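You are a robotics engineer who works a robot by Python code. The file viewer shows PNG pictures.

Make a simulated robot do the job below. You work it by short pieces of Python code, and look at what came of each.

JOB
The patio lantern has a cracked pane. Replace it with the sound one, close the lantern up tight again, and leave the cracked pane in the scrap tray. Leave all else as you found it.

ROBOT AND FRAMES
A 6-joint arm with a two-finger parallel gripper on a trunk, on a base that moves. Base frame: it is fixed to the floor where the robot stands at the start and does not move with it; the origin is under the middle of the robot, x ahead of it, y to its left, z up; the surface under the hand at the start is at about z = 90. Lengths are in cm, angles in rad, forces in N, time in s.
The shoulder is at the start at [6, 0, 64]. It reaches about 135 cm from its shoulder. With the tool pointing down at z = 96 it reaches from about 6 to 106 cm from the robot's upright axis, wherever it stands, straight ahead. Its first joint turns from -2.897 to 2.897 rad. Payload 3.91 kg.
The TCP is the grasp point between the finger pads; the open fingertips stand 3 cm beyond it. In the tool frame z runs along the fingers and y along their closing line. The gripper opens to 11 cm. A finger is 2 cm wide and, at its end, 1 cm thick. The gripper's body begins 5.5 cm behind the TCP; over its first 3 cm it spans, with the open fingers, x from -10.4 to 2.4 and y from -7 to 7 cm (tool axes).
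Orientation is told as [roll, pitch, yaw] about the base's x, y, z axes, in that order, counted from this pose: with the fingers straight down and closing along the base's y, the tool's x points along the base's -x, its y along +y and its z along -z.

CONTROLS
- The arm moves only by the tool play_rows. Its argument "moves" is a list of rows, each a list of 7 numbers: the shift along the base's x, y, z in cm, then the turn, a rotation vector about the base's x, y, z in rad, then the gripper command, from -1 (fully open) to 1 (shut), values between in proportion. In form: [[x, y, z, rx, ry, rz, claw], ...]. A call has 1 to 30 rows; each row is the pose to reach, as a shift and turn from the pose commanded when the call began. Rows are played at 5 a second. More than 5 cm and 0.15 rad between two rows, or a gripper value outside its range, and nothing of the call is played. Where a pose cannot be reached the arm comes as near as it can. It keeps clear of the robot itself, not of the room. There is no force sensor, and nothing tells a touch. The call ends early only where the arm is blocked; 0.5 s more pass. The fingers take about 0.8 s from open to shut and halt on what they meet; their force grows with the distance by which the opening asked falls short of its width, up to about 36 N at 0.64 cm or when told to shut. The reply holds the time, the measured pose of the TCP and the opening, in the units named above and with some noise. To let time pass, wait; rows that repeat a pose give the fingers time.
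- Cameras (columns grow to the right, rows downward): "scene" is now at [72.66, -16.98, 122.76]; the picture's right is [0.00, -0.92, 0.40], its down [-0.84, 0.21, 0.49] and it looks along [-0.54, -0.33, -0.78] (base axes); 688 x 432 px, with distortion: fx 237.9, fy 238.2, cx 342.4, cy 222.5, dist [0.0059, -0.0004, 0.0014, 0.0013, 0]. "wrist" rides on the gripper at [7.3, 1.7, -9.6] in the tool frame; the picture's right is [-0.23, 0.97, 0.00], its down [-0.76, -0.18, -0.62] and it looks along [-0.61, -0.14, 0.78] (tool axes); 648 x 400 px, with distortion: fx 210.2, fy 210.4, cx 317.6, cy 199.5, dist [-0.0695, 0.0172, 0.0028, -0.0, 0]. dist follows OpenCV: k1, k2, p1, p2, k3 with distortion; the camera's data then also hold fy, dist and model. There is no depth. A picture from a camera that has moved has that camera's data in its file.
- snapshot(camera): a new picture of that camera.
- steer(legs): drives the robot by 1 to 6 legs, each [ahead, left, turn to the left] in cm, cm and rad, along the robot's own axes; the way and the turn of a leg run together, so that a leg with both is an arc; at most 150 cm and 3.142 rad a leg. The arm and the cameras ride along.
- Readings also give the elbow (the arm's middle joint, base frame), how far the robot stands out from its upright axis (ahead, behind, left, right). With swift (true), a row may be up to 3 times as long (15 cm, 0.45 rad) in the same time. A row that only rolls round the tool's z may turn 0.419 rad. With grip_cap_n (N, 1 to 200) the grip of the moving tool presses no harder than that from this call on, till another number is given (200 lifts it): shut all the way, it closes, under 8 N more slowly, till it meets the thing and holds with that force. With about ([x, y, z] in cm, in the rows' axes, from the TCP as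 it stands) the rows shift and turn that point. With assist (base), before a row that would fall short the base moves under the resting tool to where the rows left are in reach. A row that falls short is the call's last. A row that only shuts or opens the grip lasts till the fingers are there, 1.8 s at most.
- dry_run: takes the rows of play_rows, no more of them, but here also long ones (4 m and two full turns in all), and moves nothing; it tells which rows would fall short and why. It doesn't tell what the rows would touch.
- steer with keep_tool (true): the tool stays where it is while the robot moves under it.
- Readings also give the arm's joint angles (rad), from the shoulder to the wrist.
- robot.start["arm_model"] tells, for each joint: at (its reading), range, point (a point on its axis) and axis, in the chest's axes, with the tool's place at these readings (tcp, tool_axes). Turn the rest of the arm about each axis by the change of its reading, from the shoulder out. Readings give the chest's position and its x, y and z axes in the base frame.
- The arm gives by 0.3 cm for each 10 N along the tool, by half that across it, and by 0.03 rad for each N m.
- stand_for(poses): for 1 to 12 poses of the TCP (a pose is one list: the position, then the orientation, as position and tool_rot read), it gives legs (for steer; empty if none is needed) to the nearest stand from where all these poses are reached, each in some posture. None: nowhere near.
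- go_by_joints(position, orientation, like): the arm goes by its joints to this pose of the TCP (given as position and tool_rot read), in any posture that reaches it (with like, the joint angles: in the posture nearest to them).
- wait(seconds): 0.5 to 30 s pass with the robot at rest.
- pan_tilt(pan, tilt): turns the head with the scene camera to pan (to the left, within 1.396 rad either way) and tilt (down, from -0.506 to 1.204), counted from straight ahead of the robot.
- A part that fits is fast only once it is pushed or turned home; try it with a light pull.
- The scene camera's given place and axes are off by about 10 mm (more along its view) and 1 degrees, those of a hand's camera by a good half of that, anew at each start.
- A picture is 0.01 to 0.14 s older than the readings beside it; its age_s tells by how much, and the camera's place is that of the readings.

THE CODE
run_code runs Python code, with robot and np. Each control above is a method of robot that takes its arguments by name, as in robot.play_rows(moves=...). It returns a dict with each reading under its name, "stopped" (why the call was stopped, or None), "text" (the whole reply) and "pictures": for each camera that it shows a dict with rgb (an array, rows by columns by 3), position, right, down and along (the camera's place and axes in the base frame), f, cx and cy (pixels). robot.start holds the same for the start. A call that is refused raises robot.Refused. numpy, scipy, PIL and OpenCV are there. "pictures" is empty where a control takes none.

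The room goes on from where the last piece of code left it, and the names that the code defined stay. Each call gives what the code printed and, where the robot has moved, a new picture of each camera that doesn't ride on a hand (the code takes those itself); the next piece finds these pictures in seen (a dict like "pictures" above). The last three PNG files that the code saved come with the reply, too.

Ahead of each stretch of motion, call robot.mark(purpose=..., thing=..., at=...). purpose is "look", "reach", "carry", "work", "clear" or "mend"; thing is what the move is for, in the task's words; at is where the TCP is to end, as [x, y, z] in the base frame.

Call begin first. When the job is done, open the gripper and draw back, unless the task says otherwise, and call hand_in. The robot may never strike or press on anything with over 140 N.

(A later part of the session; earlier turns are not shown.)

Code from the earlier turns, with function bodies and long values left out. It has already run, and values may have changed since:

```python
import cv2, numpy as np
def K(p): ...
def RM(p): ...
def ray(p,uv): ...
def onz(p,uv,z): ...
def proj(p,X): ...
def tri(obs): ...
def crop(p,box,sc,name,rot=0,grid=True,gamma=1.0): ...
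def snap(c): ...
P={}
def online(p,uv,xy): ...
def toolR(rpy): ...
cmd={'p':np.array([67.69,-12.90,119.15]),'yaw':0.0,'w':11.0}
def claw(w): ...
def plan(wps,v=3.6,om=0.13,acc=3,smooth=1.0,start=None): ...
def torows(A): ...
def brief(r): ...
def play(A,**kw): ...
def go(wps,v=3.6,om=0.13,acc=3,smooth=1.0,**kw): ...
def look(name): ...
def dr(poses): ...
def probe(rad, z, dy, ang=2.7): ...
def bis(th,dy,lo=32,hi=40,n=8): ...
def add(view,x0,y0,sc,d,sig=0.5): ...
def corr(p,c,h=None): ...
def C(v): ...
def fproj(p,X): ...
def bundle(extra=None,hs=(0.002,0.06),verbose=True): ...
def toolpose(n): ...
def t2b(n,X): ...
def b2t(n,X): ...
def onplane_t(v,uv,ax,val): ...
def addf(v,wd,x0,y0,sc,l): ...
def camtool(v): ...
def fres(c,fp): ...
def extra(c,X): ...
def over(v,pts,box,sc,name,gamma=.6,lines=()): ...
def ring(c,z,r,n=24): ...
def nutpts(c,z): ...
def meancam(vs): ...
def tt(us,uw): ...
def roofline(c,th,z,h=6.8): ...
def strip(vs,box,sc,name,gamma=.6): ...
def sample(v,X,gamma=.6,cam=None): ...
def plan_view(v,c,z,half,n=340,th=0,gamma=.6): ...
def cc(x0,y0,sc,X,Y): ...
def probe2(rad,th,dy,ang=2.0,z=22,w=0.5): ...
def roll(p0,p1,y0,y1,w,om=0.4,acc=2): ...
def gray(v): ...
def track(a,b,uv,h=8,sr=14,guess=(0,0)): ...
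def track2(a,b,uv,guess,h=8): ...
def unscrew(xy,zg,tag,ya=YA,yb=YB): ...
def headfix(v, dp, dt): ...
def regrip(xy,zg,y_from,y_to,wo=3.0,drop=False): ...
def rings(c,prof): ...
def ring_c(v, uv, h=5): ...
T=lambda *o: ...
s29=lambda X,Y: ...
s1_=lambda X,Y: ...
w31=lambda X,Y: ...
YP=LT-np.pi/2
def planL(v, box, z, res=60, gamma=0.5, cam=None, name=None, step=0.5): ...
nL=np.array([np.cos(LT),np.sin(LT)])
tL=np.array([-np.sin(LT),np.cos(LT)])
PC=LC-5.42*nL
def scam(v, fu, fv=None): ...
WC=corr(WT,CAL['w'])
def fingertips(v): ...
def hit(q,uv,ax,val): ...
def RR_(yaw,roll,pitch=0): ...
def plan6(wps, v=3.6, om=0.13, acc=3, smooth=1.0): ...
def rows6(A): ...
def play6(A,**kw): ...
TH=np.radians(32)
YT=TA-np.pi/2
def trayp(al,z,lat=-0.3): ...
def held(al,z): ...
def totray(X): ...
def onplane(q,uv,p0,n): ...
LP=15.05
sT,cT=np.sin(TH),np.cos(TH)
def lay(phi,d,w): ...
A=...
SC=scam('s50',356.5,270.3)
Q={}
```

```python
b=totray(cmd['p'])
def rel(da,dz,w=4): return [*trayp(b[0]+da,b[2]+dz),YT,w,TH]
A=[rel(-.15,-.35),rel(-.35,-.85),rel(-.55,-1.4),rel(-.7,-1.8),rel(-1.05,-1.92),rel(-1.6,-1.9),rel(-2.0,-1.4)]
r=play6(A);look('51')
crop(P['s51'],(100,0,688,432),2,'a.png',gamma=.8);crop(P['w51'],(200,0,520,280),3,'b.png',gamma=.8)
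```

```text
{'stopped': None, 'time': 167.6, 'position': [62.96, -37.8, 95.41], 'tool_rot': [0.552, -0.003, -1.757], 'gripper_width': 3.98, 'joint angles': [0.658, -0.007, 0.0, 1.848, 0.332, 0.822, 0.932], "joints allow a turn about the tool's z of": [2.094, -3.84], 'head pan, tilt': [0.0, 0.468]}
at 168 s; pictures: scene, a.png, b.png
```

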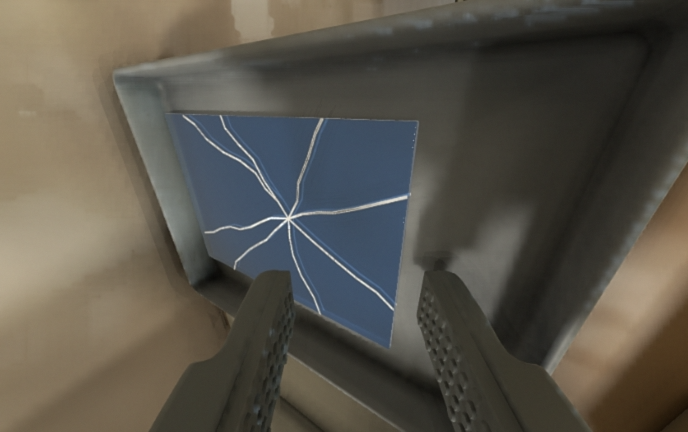

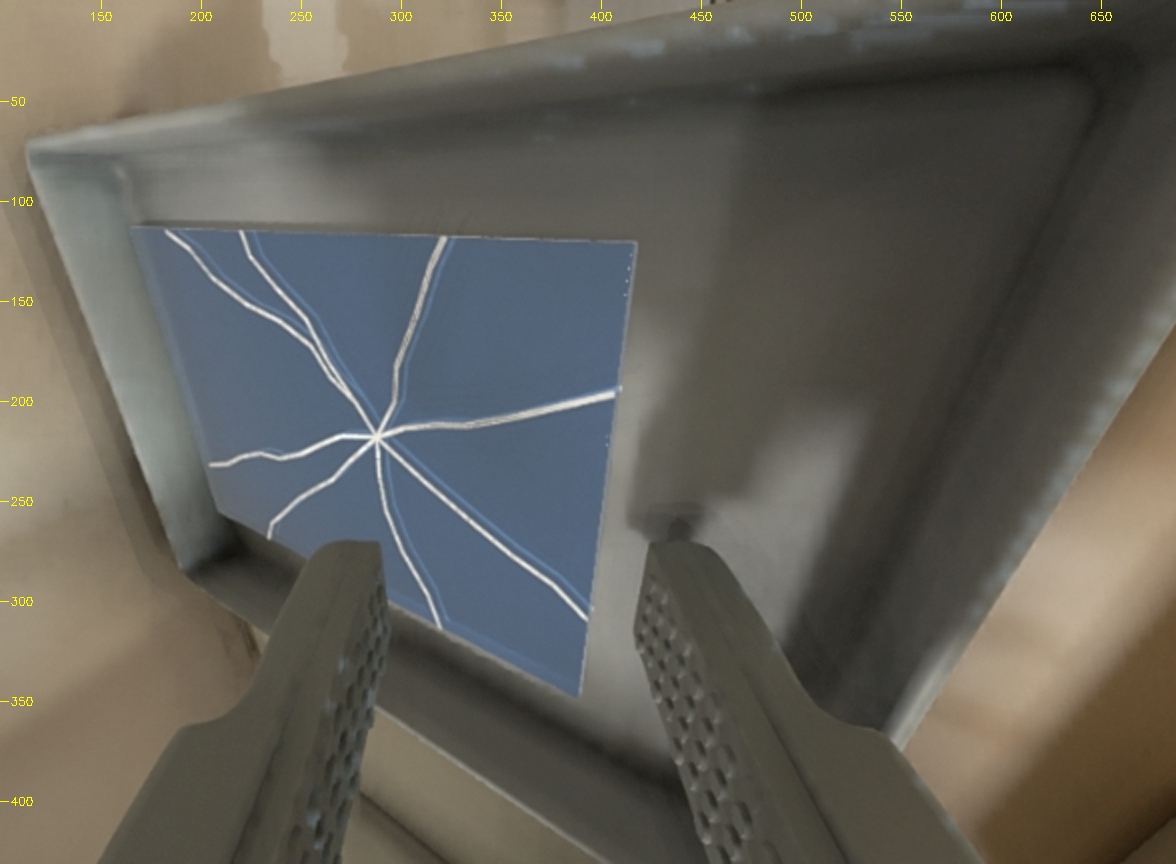

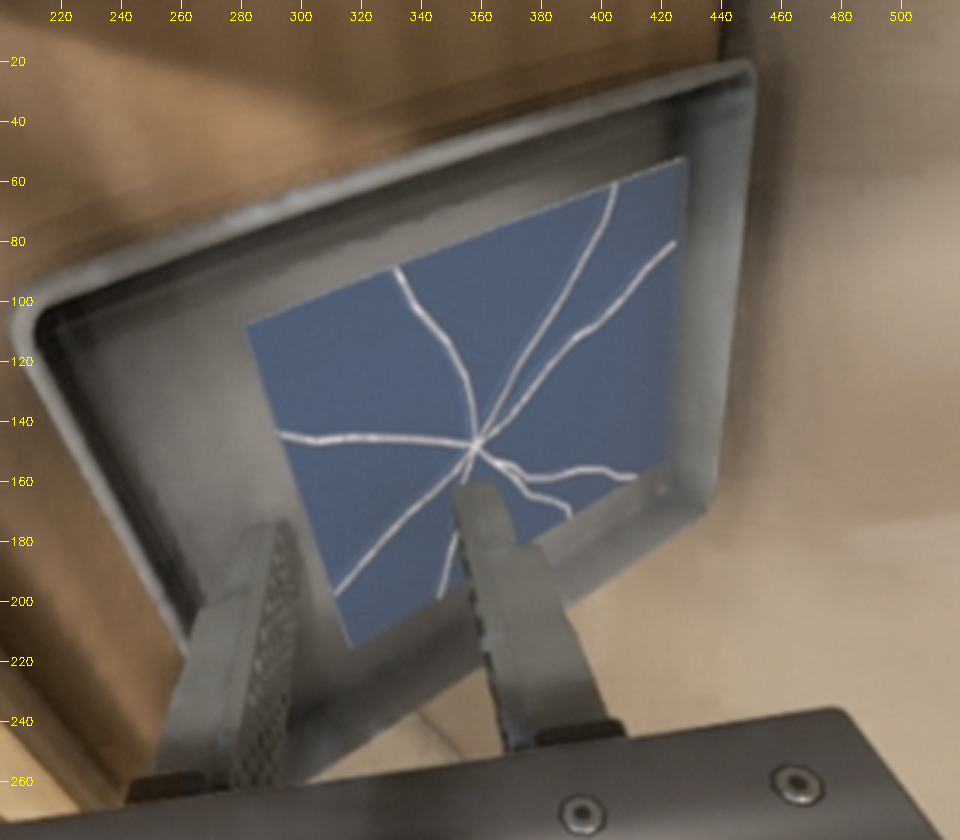

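```python
SP=np.array([38.86,-33.25]);YS=-0.174-np.pi/2
robot.mark(purpose='reach',thing='sound pane in the rack',at=[*SP,106.1])
A=plan6([(*trayp(-7.5,102),YT,4,TH),(53,-35.7,111,YT,3.2,0.3),(42,-33.8,112.5,YS,2.6,0.03),(*(SP+[.15,0]),110,YS,2.4,0)])
r=play6(A);look('52');print(toolpose('52')[0])
crop(P['s52'],(270,0,440,432),3,'a.png',gamma=.7);crop(P['w52'],(250,30,420,270),5,'b.png',gamma=.7)
```

```text
{'stopped': None, 'time': 170.7, 'position': [38.88, -33.49, 110.13], 'tool_rot': [0.001, 0.001, -1.748], 'gripper_width': 2.41, 'joint angles': [0.796, -0.208, 0.0, 1.721, 0.0, 1.627, 0.951], "joints allow a turn about the tool's z of": [1.92, -3.84], 'head pan, tilt': [0.0, 0.468]}
[ 38.904 -33.458 110.036]
at 171 s; pictures: scene, a.png, b.png
```

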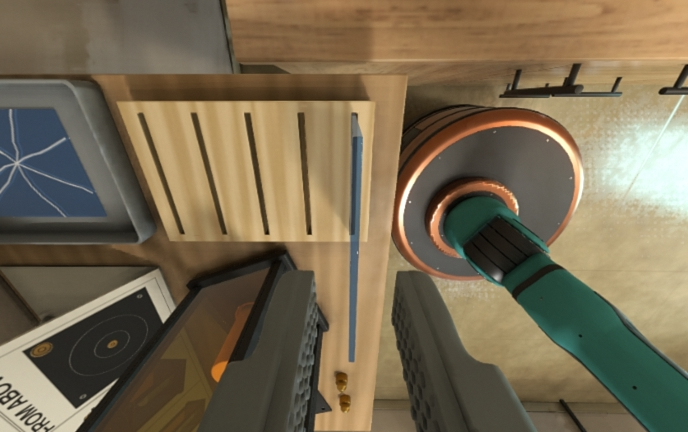

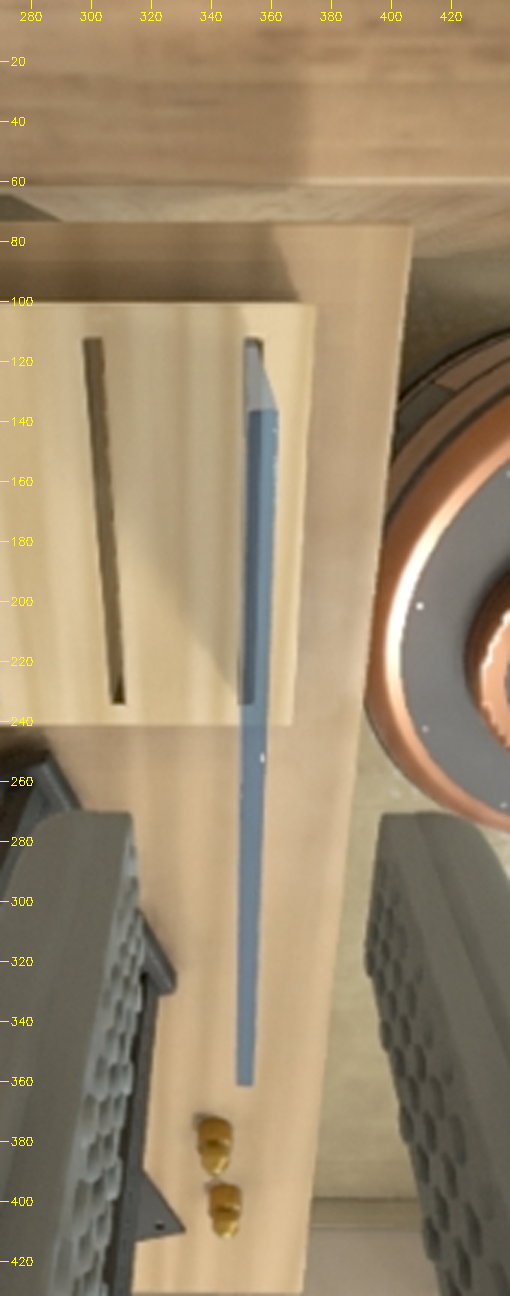

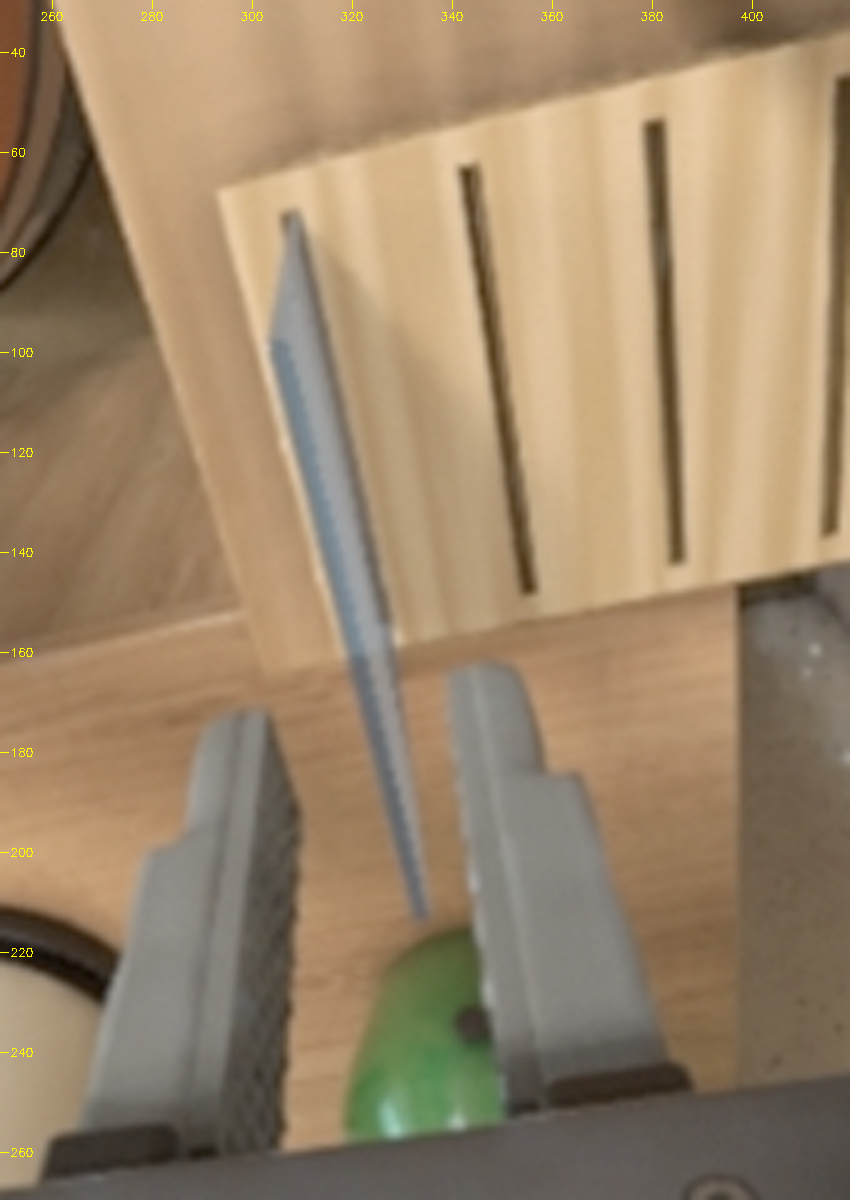

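```python
SC=scam('s52',355,270.3)
a,e1=tri([(SC,(357,136.2)),(WC,(333.7,213.3))]);b,e2=tri([(SC,(351,361.3)),(WC,(305.3,97.5))]);m=(a+b)/2
print(a,b,e1,e2,m,np.linalg.norm(a-b),'yaw err',np.arctan2(b[1]-a[1],b[0]-a[0]))
print('slot',tri([(SC,(354,112.3)),(WC,(327.5,154.5))]),tri([(SC,(351.3,234.3)),(WC,(307.5,72))]))
pt,Rt=toolpose('52');d=Rt@np.array([m[0],m[1],0]);print(d,t2b('52',m))
ps=cmd['p'][:2]+d[:2];YS2=YS-np.arctan2(b[1]-a[1],b[0]-a[0])
r=play6(plan6([(*ps,105.95,YS2,1.8,0)],v=1.6,acc=2));look('53');print(toolpose('53')[0])
crop(P['s53'],(290,80,430,432),3,'a.png',gamma=.7);crop(P['w53'],(270,60,390,270),5,'b.png',gamma=.7)
```

```text
[-4.769 -0.059  4.277] [5.481 0.016 4.237] [0.03, 0.03] [0.01, 0.01] [ 0.356 -0.021  4.257] 10.249729826029816 yaw err 0.0072656012167289594
slot (array([-4.856, -0.363, 16.463]), [0.05, 0.05]) (array([ 5.589, -0.377, 16.513]), [0.01, 0.01])
[ 0.041  0.354 -0.   ] [[ 38.939 -33.105 105.778]]
{'stopped': None, 'time': 171.9, 'position': [38.86, -33.05, 106.09], 'tool_rot': [-0.003, 0.003, -1.747], 'gripper_width': 1.8, 'joint angles': [0.789, -0.218, 0.0, 1.805, 0.0, 1.559, 0.958], "joints allow a turn about the tool's z of": [1.92, -3.84], 'head pan, tilt': [0.0, 0.468]}
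[ 38.78  -33.011 105.937]
at 172 s; pictures: scene, a.png, b.png
```

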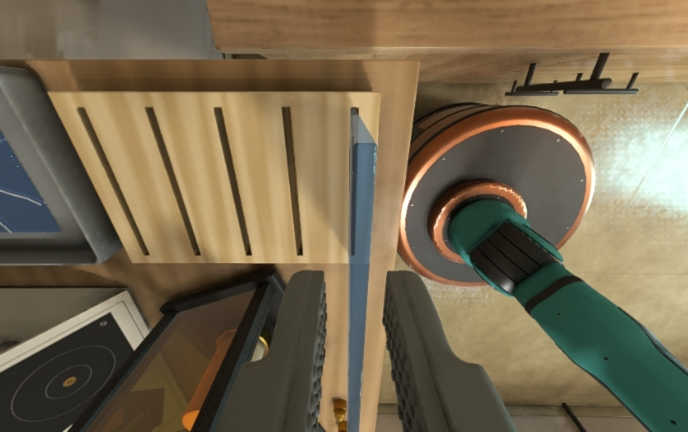

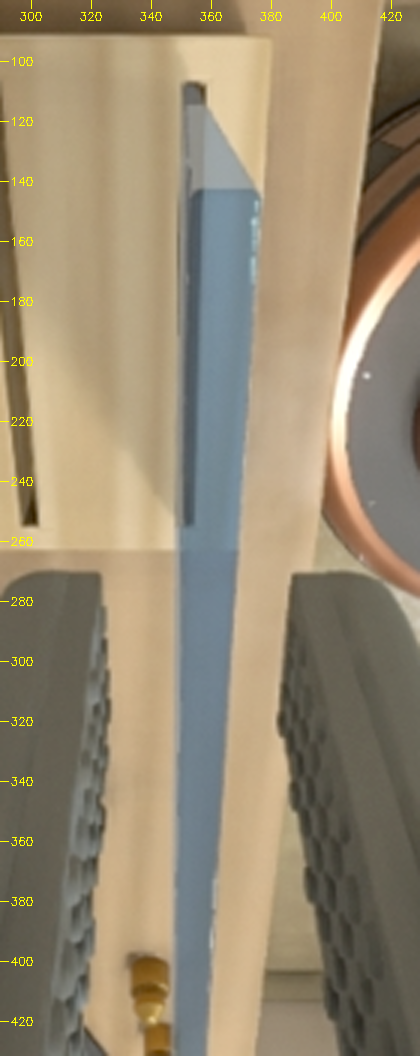

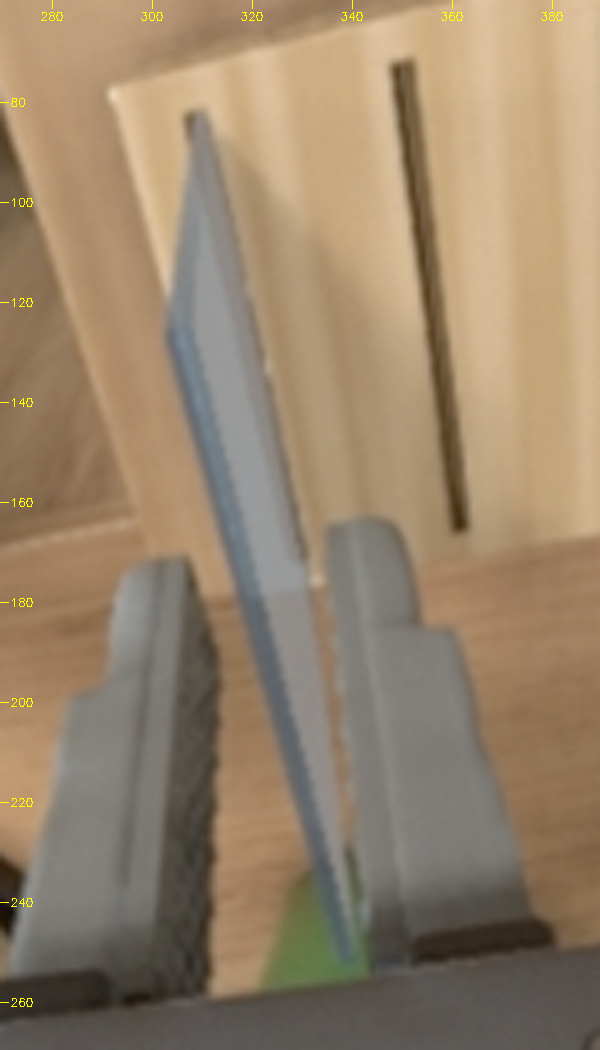

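```python
ps2=ps-0.2*np.array([np.cos(-.174),np.sin(-.174)]);z=cmd['p'][2]
r=play6([[*ps2,z,YS2,1.2,0],[*ps2,z,YS2,0,0],[*ps2,z,YS2,0,0]],grip_cap_n=20);look('54')
robot.mark(purpose='carry',thing='sound pane',at=[*PC,122.5])
r=play6([[*ps2,z+dz,YS2,0,0] for dz in(.5,1.5,3,4.5,5.5)]);look('55');print(toolpose('55')[0])
strip(['s54','s55'],(290,80,430,432),3,'a.png',.7);strip(['w54','w55'],(270,60,390,270),5,'b.png',.7)
```

```text
{'stopped': None, 'time': 173.4, 'position': [38.71, -33.03, 106.1], 'tool_rot': [-0.004, 0.004, -1.754], 'gripper_width': 0.29, 'joint angles': [0.792, -0.222, 0.0, 1.808, 0.002, 1.559, 0.962], "joints allow a turn about the tool's z of": [1.92, -3.84], 'head pan, tilt': [0.0, 0.468]}
{'stopped': None, 'time': 175.2, 'position': [38.74, -32.96, 111.47], 'tool_rot': [-0.002, 0.004, -1.754], 'gripper_width': 0.29, 'joint angles': [0.791, -0.211, 0.0, 1.696, 0.002, 1.658, 0.963], "joints allow a turn about the tool's z of": [1.92, -3.84], 'head pan, tilt': [0.0, 0.468]}
[ 38.614 -32.864 111.593]
at 175 s; pictures: scene, a.png, b.png
```

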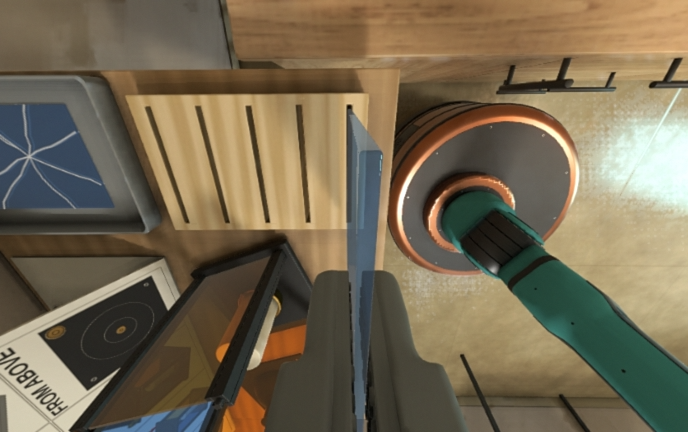

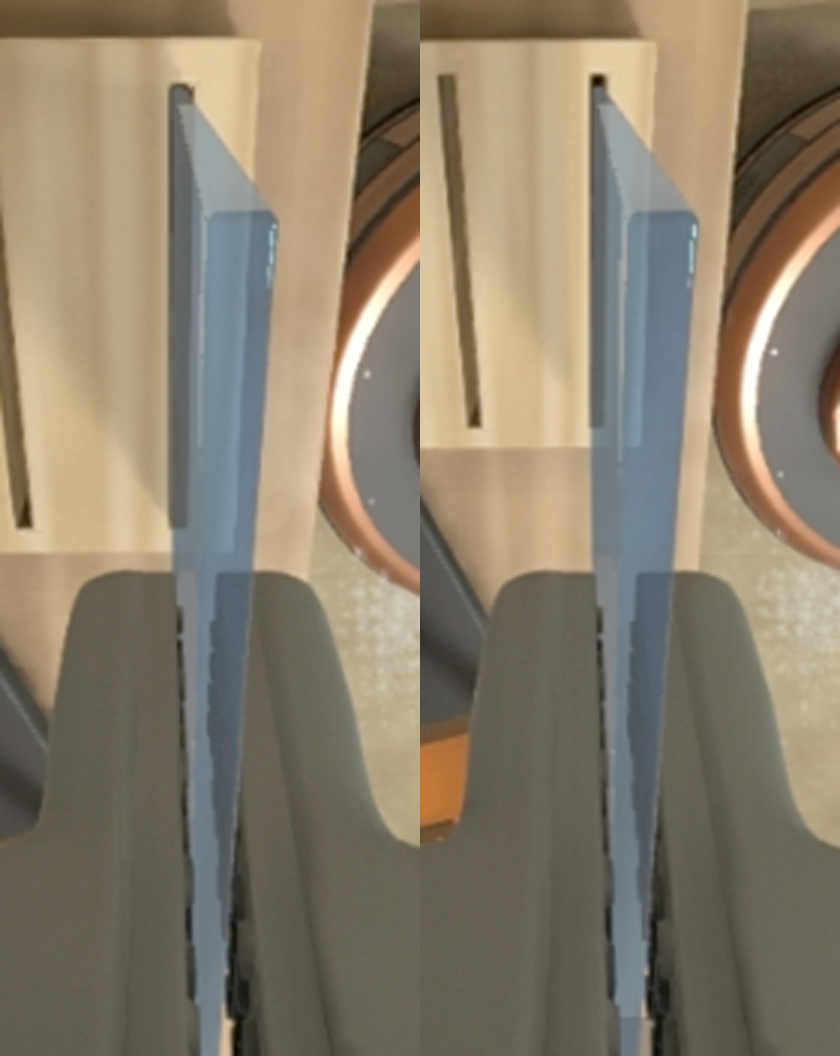

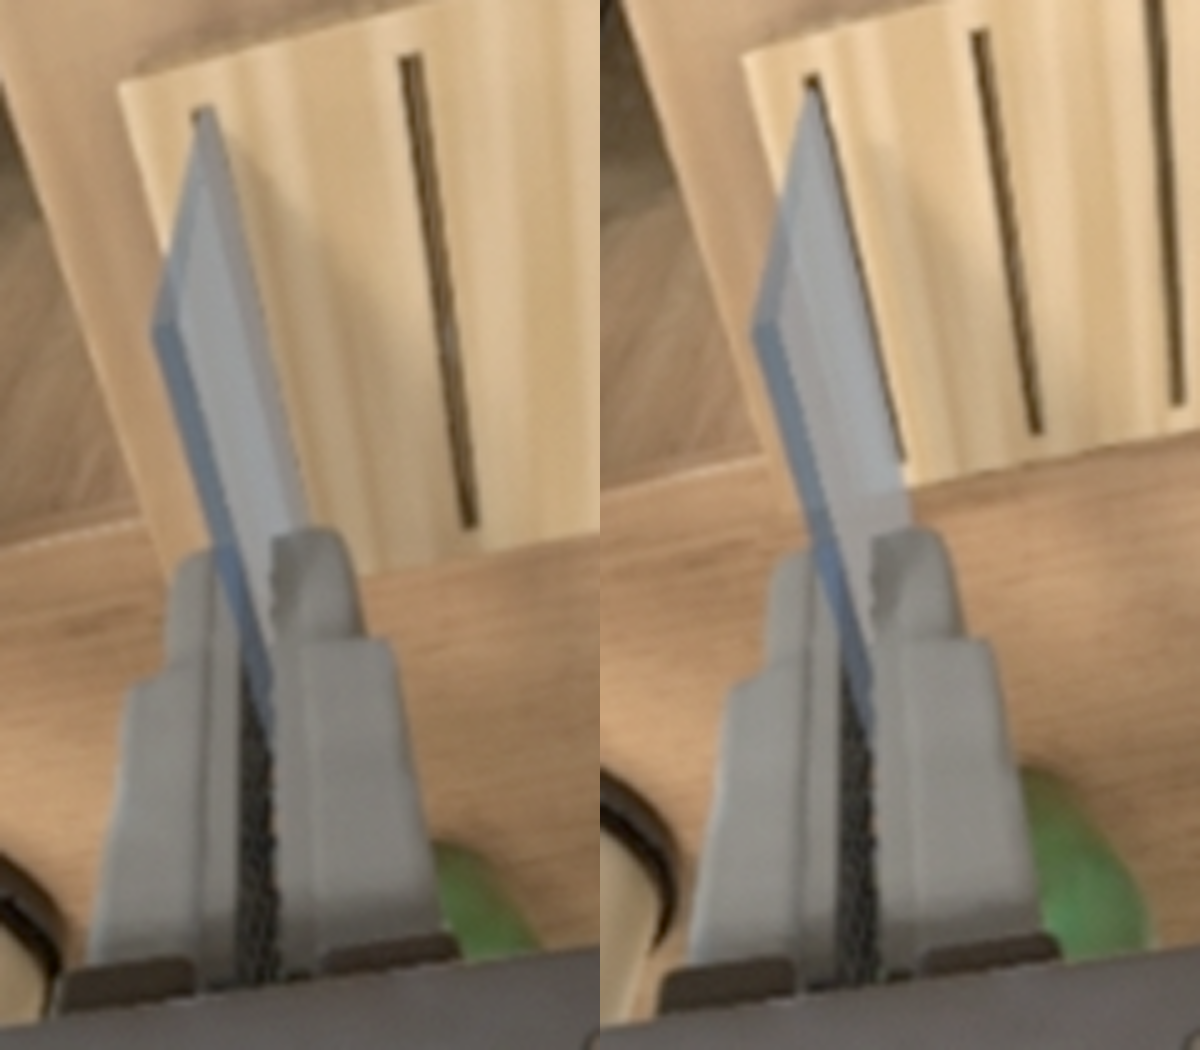

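```python
pi_=np.array([47.44,-18.80])
r=play6(plan6([(39.5,-31,120,-1.68,0,0),(43,-24.5,125,-1.5,0,0),(*pi_,123.9,YP,0,0)],v=3.2));look('56');print(toolpose('56')[0])
strip(['s47','s56'],(330,88,372,130),16,'a.png',.5);strip(['w47','w56'],(295,58,335,98),16,'b.png',.5);strip(['s47','s56'],(325,220,372,275),14,'c.png',.5)
```

```text
{'stopped': None, 'time': 177.7, 'position': [47.18, -18.79, 123.86], 'tool_rot': [0.003, -0.002, -1.4], 'gripper_width': 0.29, 'joint angles': [0.428, -0.173, 0.0, 1.426, 0.0, 1.881, 0.972], "joints allow a turn about the tool's z of": [1.571, -3.491], 'head pan, tilt': [0.0, 0.468]}
[ 47.26  -18.829 123.992]
at 178 s; pictures: scene, a.png, b.png, c.png
```

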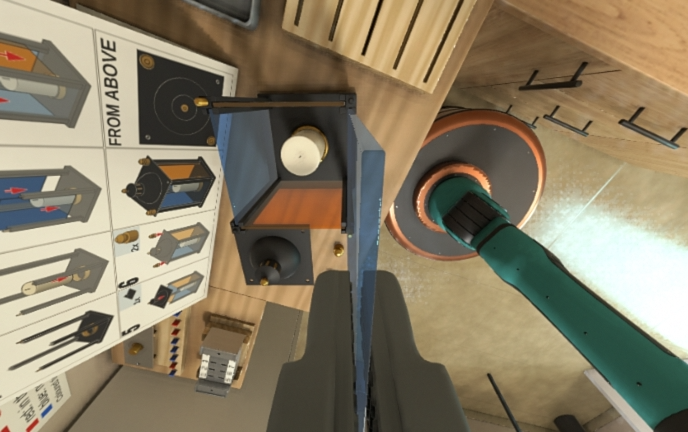

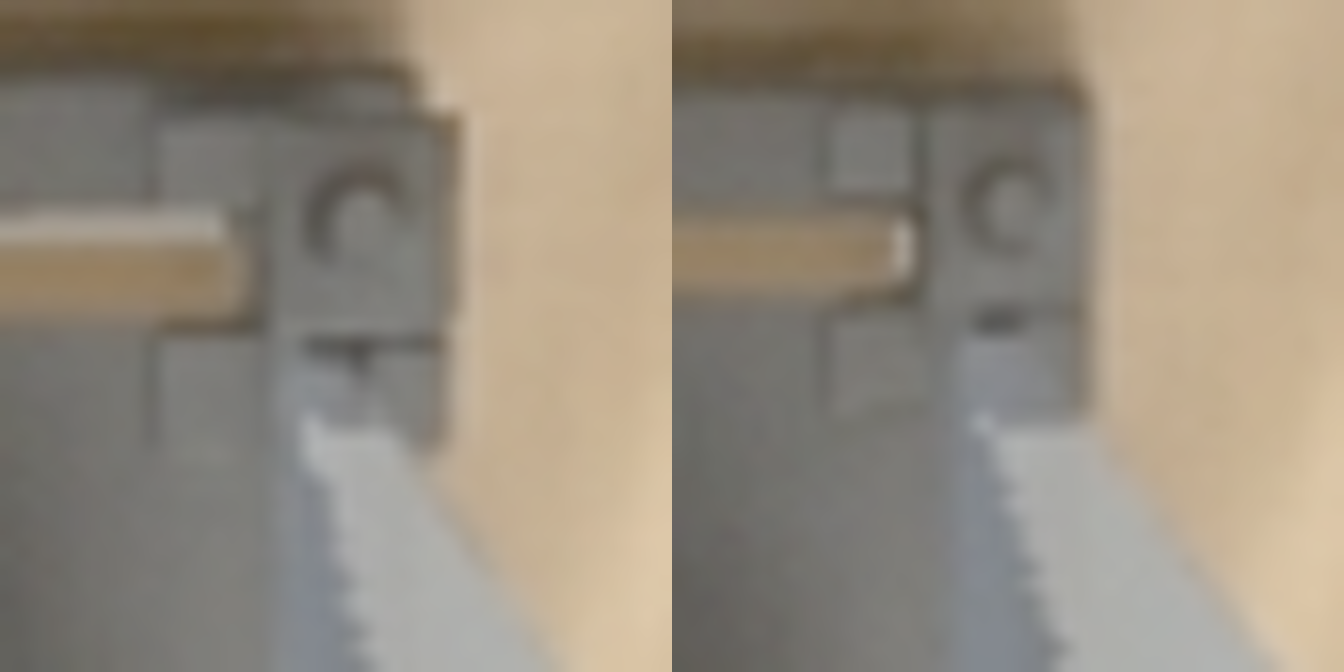

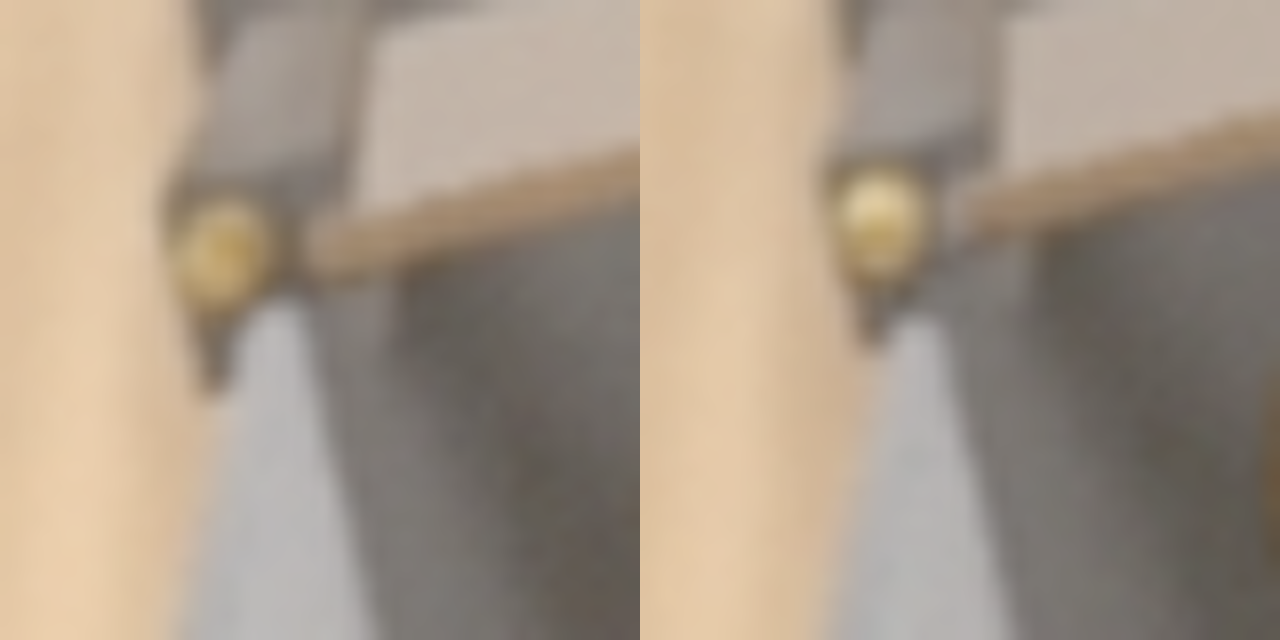

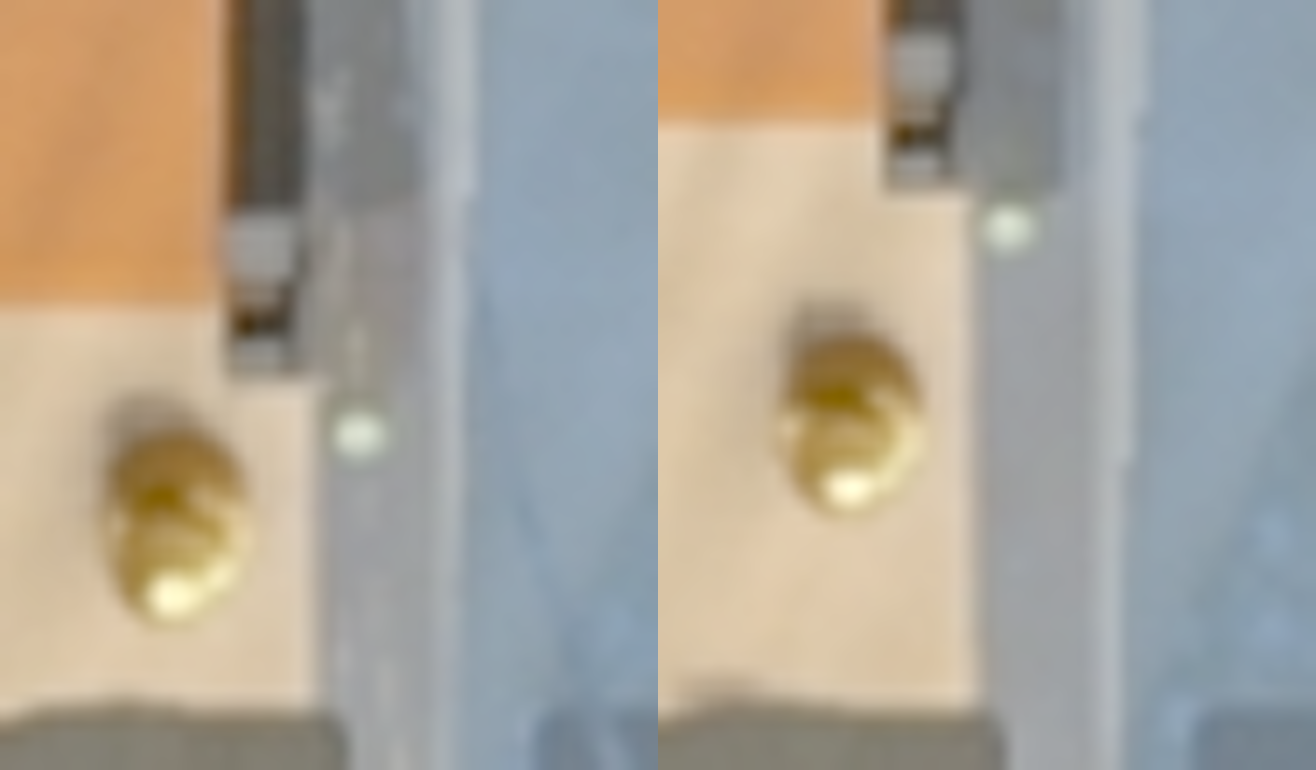

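```python
SC=scam('s56',356,270.4)
def align(zt,pin,gro,pc_s,stud,pc_w,label):
    g=hit(SC,cc(330,88,16,*gro),2,zt);pn=hit(SC,cc(330,88,16,*pin),2,zt-.3);c=hit(SC,cc(330,88,16,*pc_s),2,15.3)
    st=hit(WC,cc(295,58,16,*stud),2,zt-1.2);c2=hit(WC,cc(295,58,16,*pc_w),2,15.3)
    print(label,'head side: groove-corner',(g-c)[:2].round(2),'pin-corner',(pn-c)[:2].round(2),'| wrist side: stud-corner',(st-c2)[:2].round(2),'corners',c[:2].round(2),c2[:2].round(2))
align(15.05,(365,215),(320,345),(314,362),(226,255),(290,305),'47')
align(17.3,(340,205),(315,312),(323,340),(240,222),(280,320),'56')
print(hit(SC,cc(325,220,14,358,435),2,15.05-1.4),hit(SC,cc(325,220,14,350,228),2,17.3-1.4))
```

```text
47 head side: groove-corner [-0.07 -0.02] pin-corner [-0.57 -0.19] | wrist side: stud-corner [ 0.55 -0.24] corners [-5.05  0.03] [5.16 0.12]
56 head side: groove-corner [-0.06 -0.  ] pin-corner [-0.51 -0.11] | wrist side: stud-corner [ 0.55 -0.17] corners [-5.13 -0.01] [5.09 0.04]
[ 5.48  -0.126 13.65 ] [ 5.381 -0.123 15.9  ]
at 178 s; pictures: none, as the robot has not moved
```

```python
robot.mark(purpose='work',thing='slide the sound pane into the lantern',at=[*PC,106.8])
pi_=pi_+0.05*nL+0.02*tL
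r=play6([[*pi_,z,YP,0,0] for z in(123.3,122.6,122.2)]);look('57');print(toolpose('57')[0])
strip(['s47','s57'],(330,88,372,130),16,'a.png',.5);strip(['w47','w57'],(295,58,335,98),16,'b.png',.5);strip(['s47','s57'],(325,220,372,275),14,'c.png',.5)
```

```text
{'stopped': None, 'time': 178.8, 'position': [47.34, -18.86, 122.23], 'tool_rot': [0.003, -0.002, -1.4], 'gripper_width': 0.29, 'joint angles': [0.428, -0.183, 0.0, 1.47, 0.0, 1.848, 0.972], "joints allow a turn about the tool's z of": [1.571, -3.491], 'head pan, tilt': [0.0, 0.468]}
[ 47.321 -18.75  122.262]
at 179 s; pictures: scene, a.png, b.png, c.png
```

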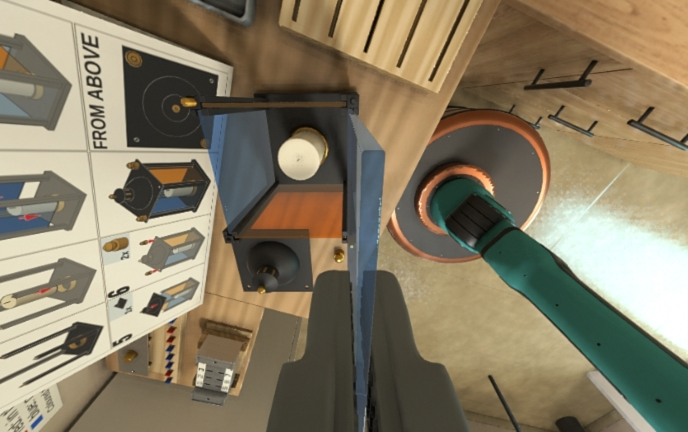

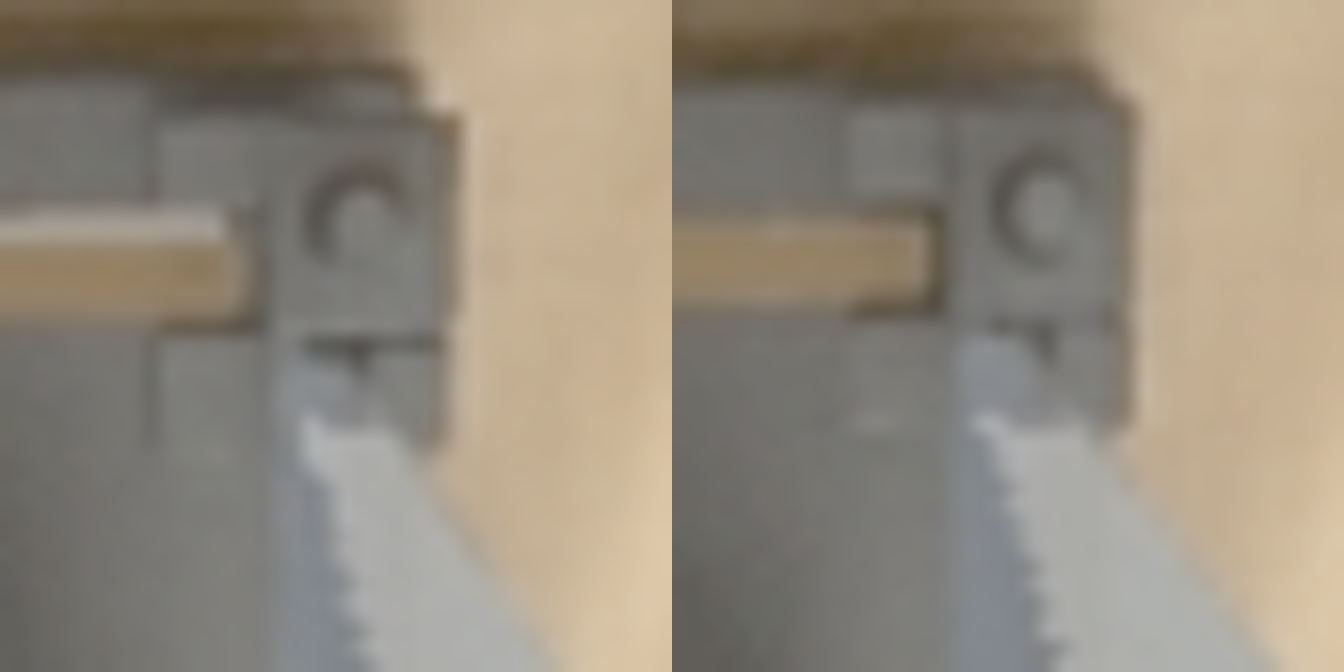

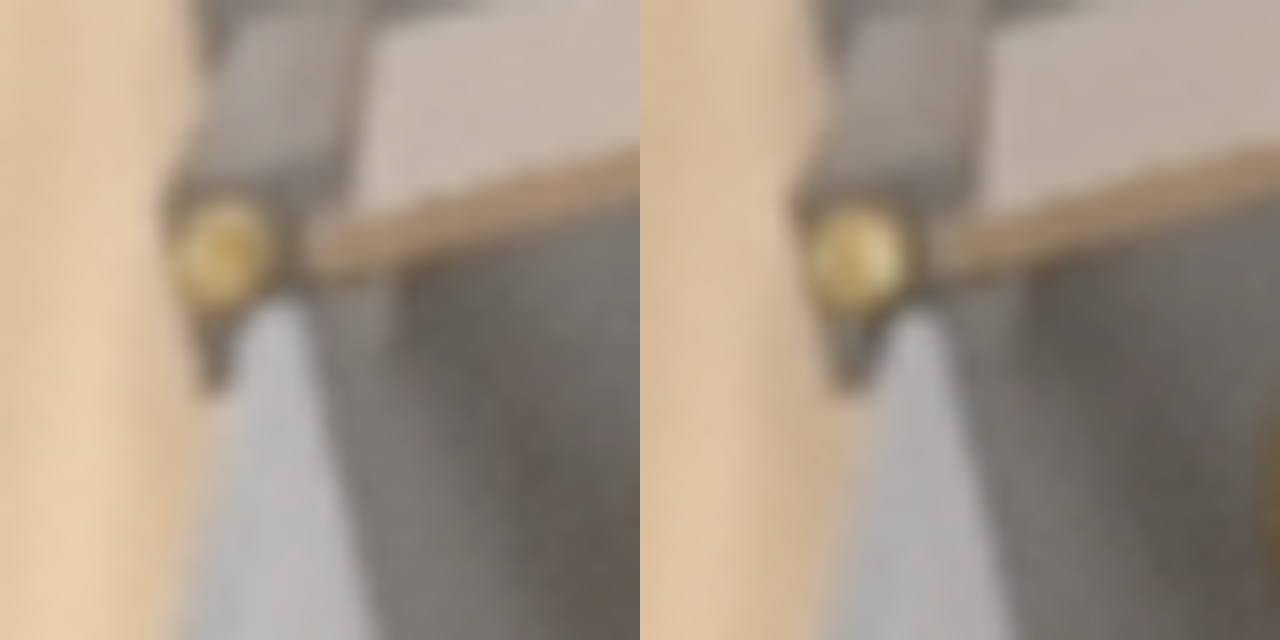

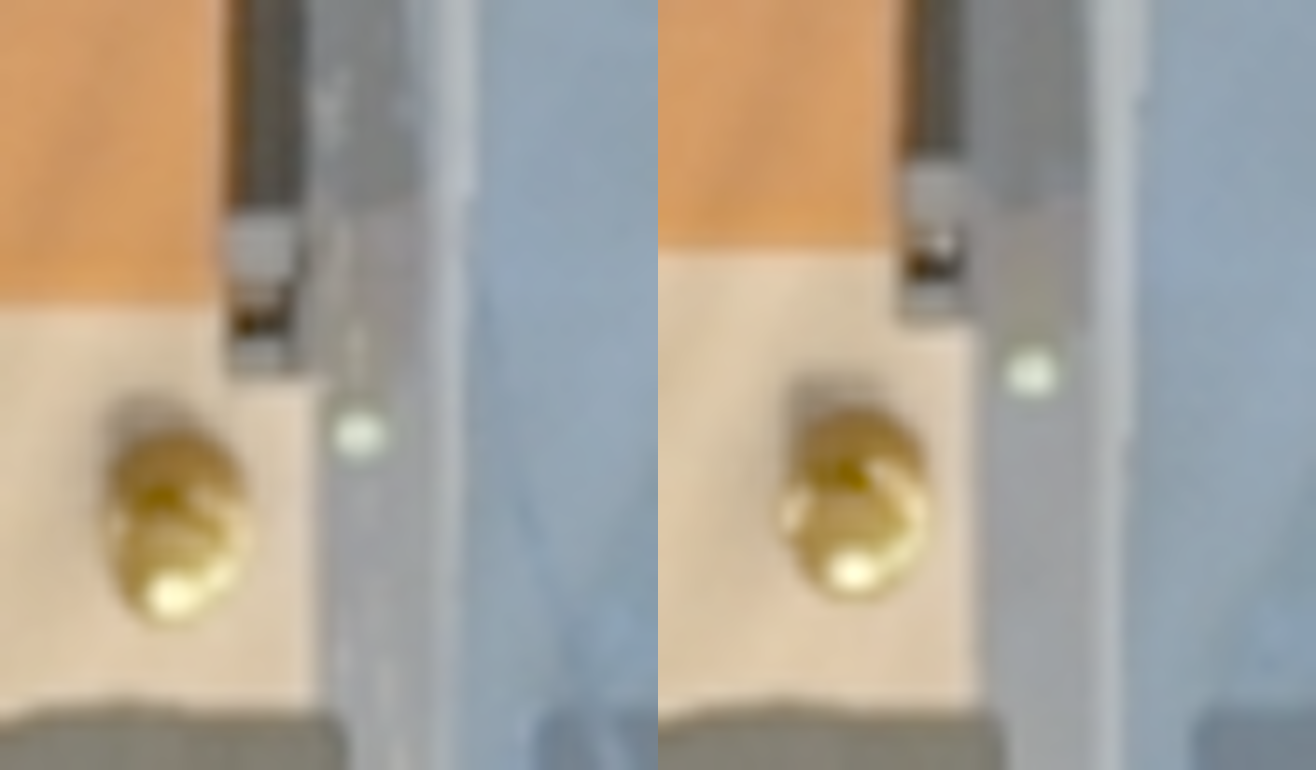

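```python
pi_=pi_-0.07*nL
r=play6([[*pi_,z,YP,0,0] for z in(122.0,121.7,121.4,121.1)]);look('58');print(toolpose('58')[0])
strip(['s57','s58'],(330,88,392,165),10,'a.png',.5);strip(['w57','w58'],(290,58,340,135),12,'b.png',.5);strip(['s47','s58'],(325,220,372,275),14,'c.png',.5)
```

```text
{'stopped': None, 'time': 179.9, 'position': [47.17, -18.8, 121.19], 'tool_rot': [0.003, -0.002, -1.4], 'gripper_width': 0.29, 'joint angles': [0.429, -0.188, 0.0, 1.496, 0.0, 1.831, 0.972], "joints allow a turn about the tool's z of": [1.745, -3.665], 'head pan, tilt': [0.0, 0.468]}
[ 47.257 -18.771 121.124]
at 180 s; pictures: scene, a.png, b.png, c.png
```

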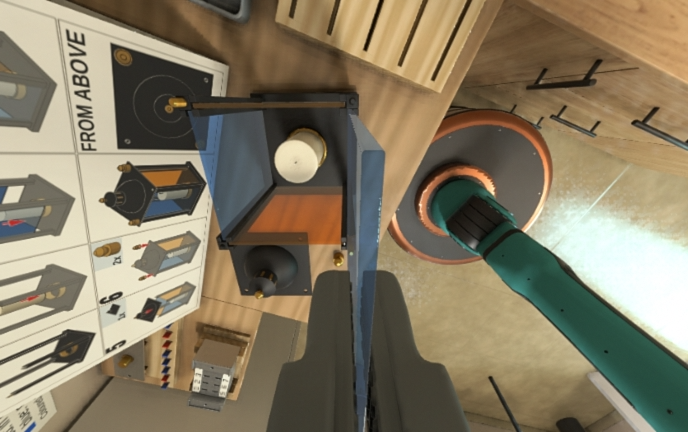

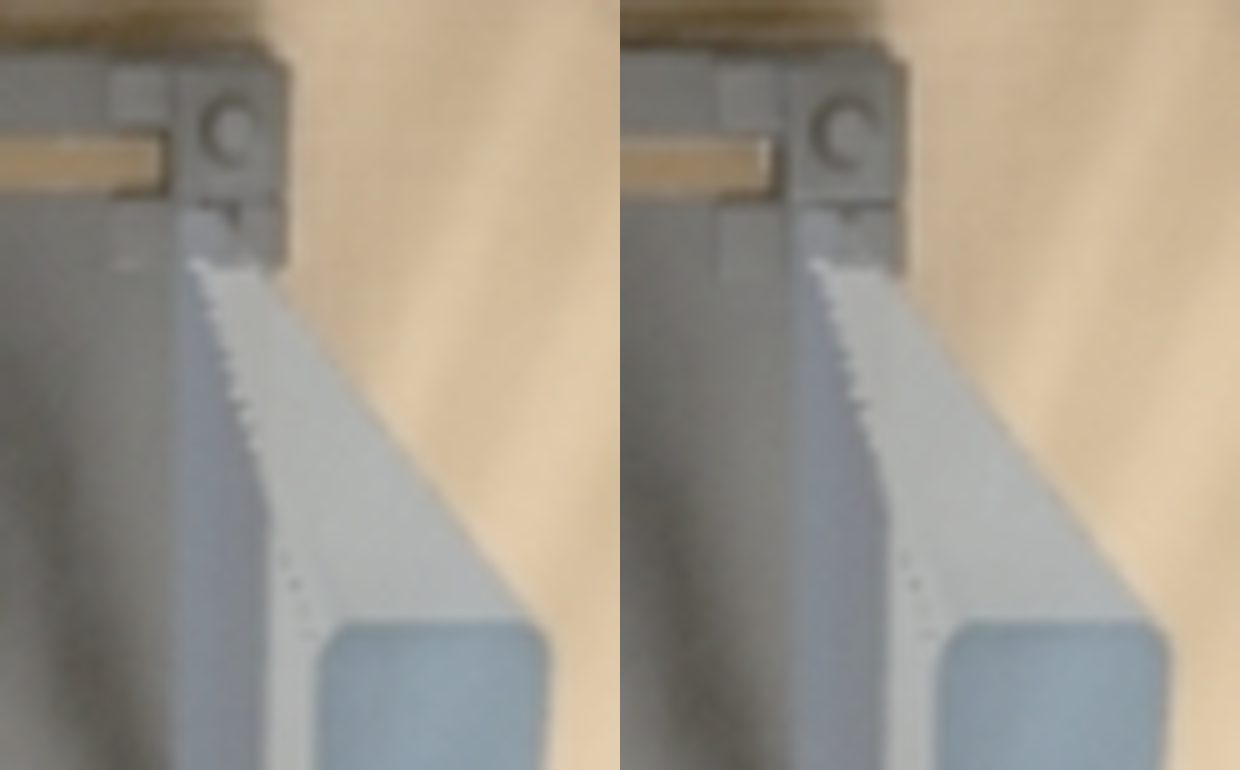

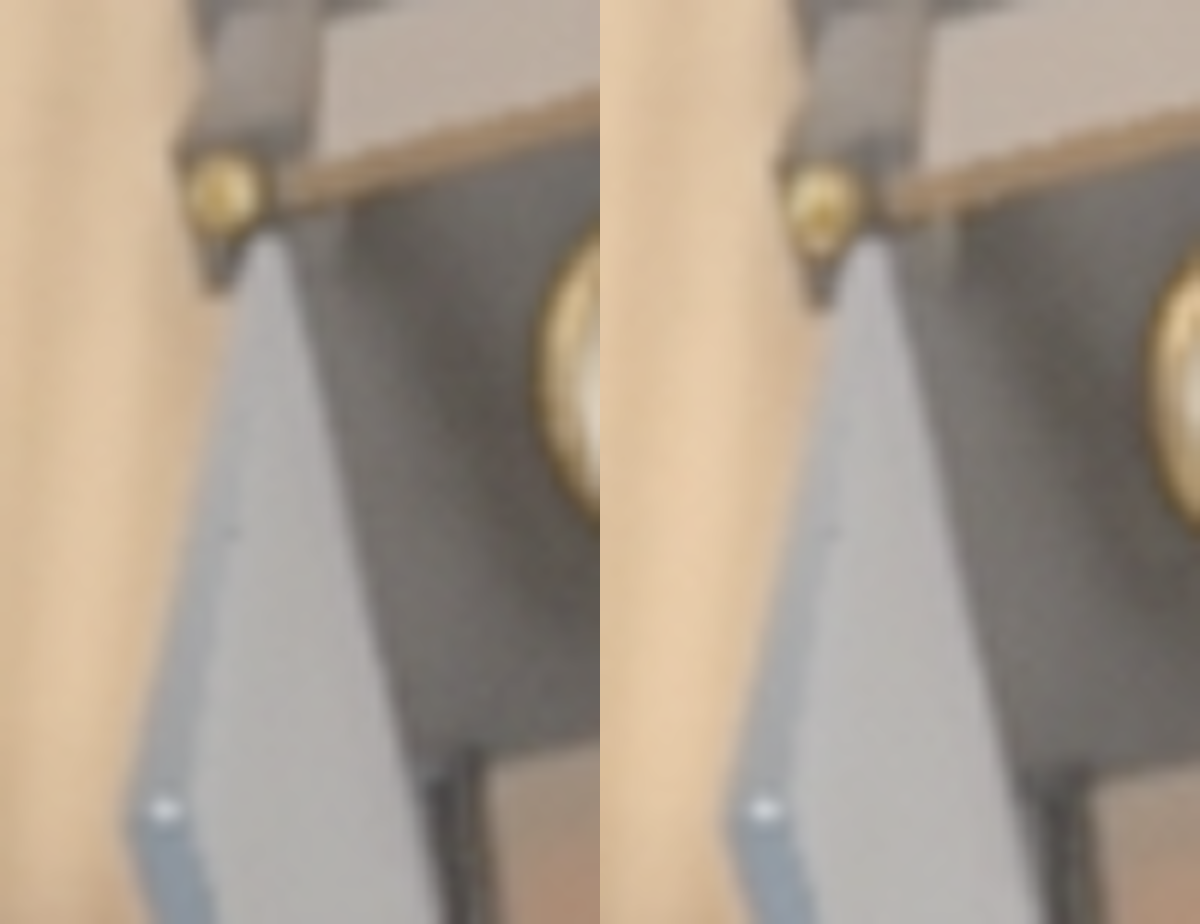

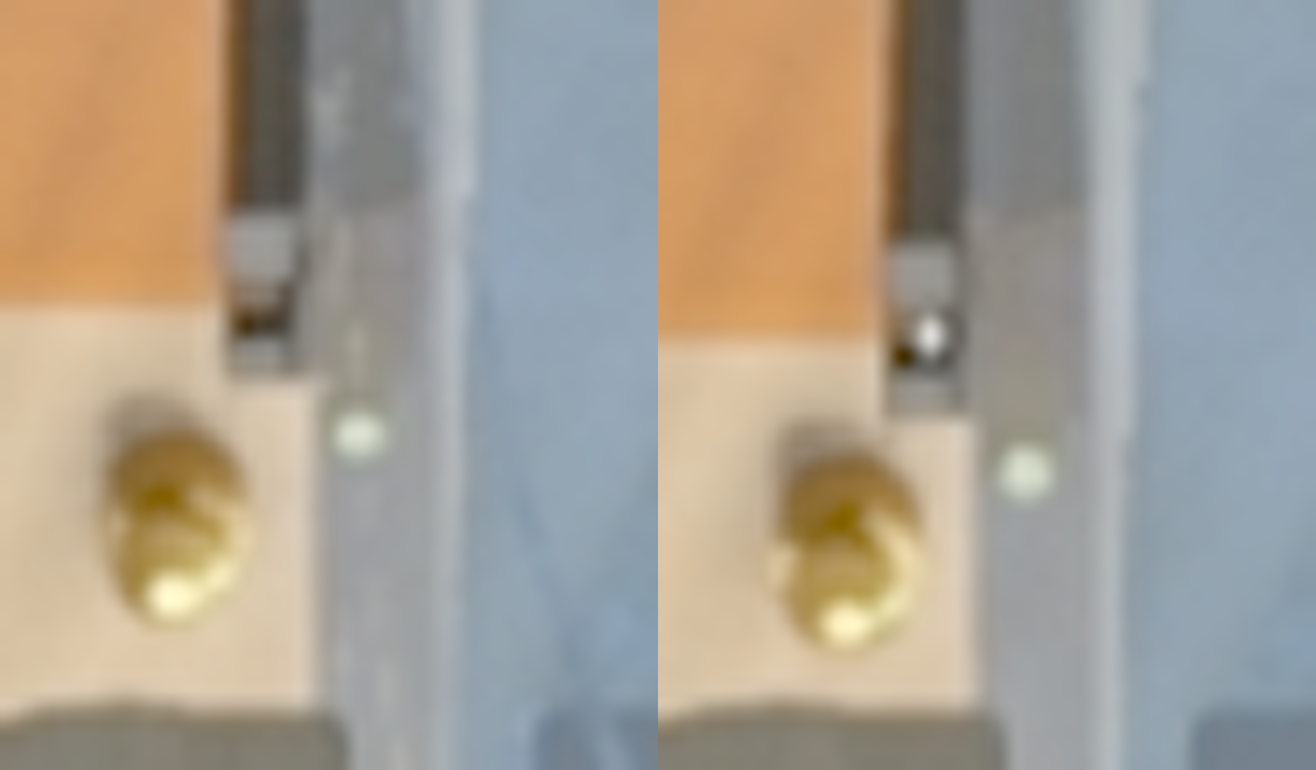

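```python
r=play6([[*pi_,z,YP,0,0] for z in(120.7,120.1,119.4,118.7,118.3)]);look('59')
u,mx=track('s58','s59',(372,151),h=6,sr=8);u2,mx2=track('w58','w59',(302.5,125),h=6,sr=8);print(u,mx,u2,mx2)
ok=abs(r['position'][2]-118.3)<0.3 and abs(u[1]-151)<2 and abs(u2[1]-125)<1.5
if ok:
    A=plan6([(*(pi_+[.03,0]),107.6,YP,0,0)],v=1.6,acc=2)
    r=play6(np.r_[A,[[*A[-1,:2],107.0,YP,0,0],[*A[-1,:2],106.45,YP,0,0]]]);look('60');print(toolpose('60')[0])
    strip(['s45','s60'],(290,50,450,330),4,'a.png');strip(['w45','w60'],(270,60,390,270),5,'b.png')
else:
    strip(['s58','s59'],(330,88,392,165),10,'a.png',.5);strip(['w58','w59'],(290,58,340,135),12,'b.png',.5)
```

```text
{'stopped': None, 'time': 181.3, 'position': [47.19, -18.79, 118.46], 'tool_rot': [0.003, -0.002, -1.4], 'gripper_width': 0.29, 'joint angles': [0.429, -0.204, 0.0, 1.562, 0.0, 1.778, 0.97], "joints allow a turn about the tool's z of": [1.745, -3.665], 'head pan, tilt': [0.0, 0.468]}
[373.125 151.   ] 0.9914515018463135 [302.5   125.125] 0.9856410622596741
{'stopped': None, 'time': 183.7, 'position': [47.32, -18.85, 106.6], 'tool_rot': [0.003, -0.002, -1.4], 'gripper_width': 0.29, 'joint angles': [0.428, -0.241, 0.0, 1.812, 0.0, 1.566, 0.972], "joints allow a turn about the tool's z of": [1.92, -3.84], 'head pan, tilt': [0.0, 0.468]}
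[ 47.363 -18.723 106.609]
at 184 s; pictures: scene, a.png, b.png
```

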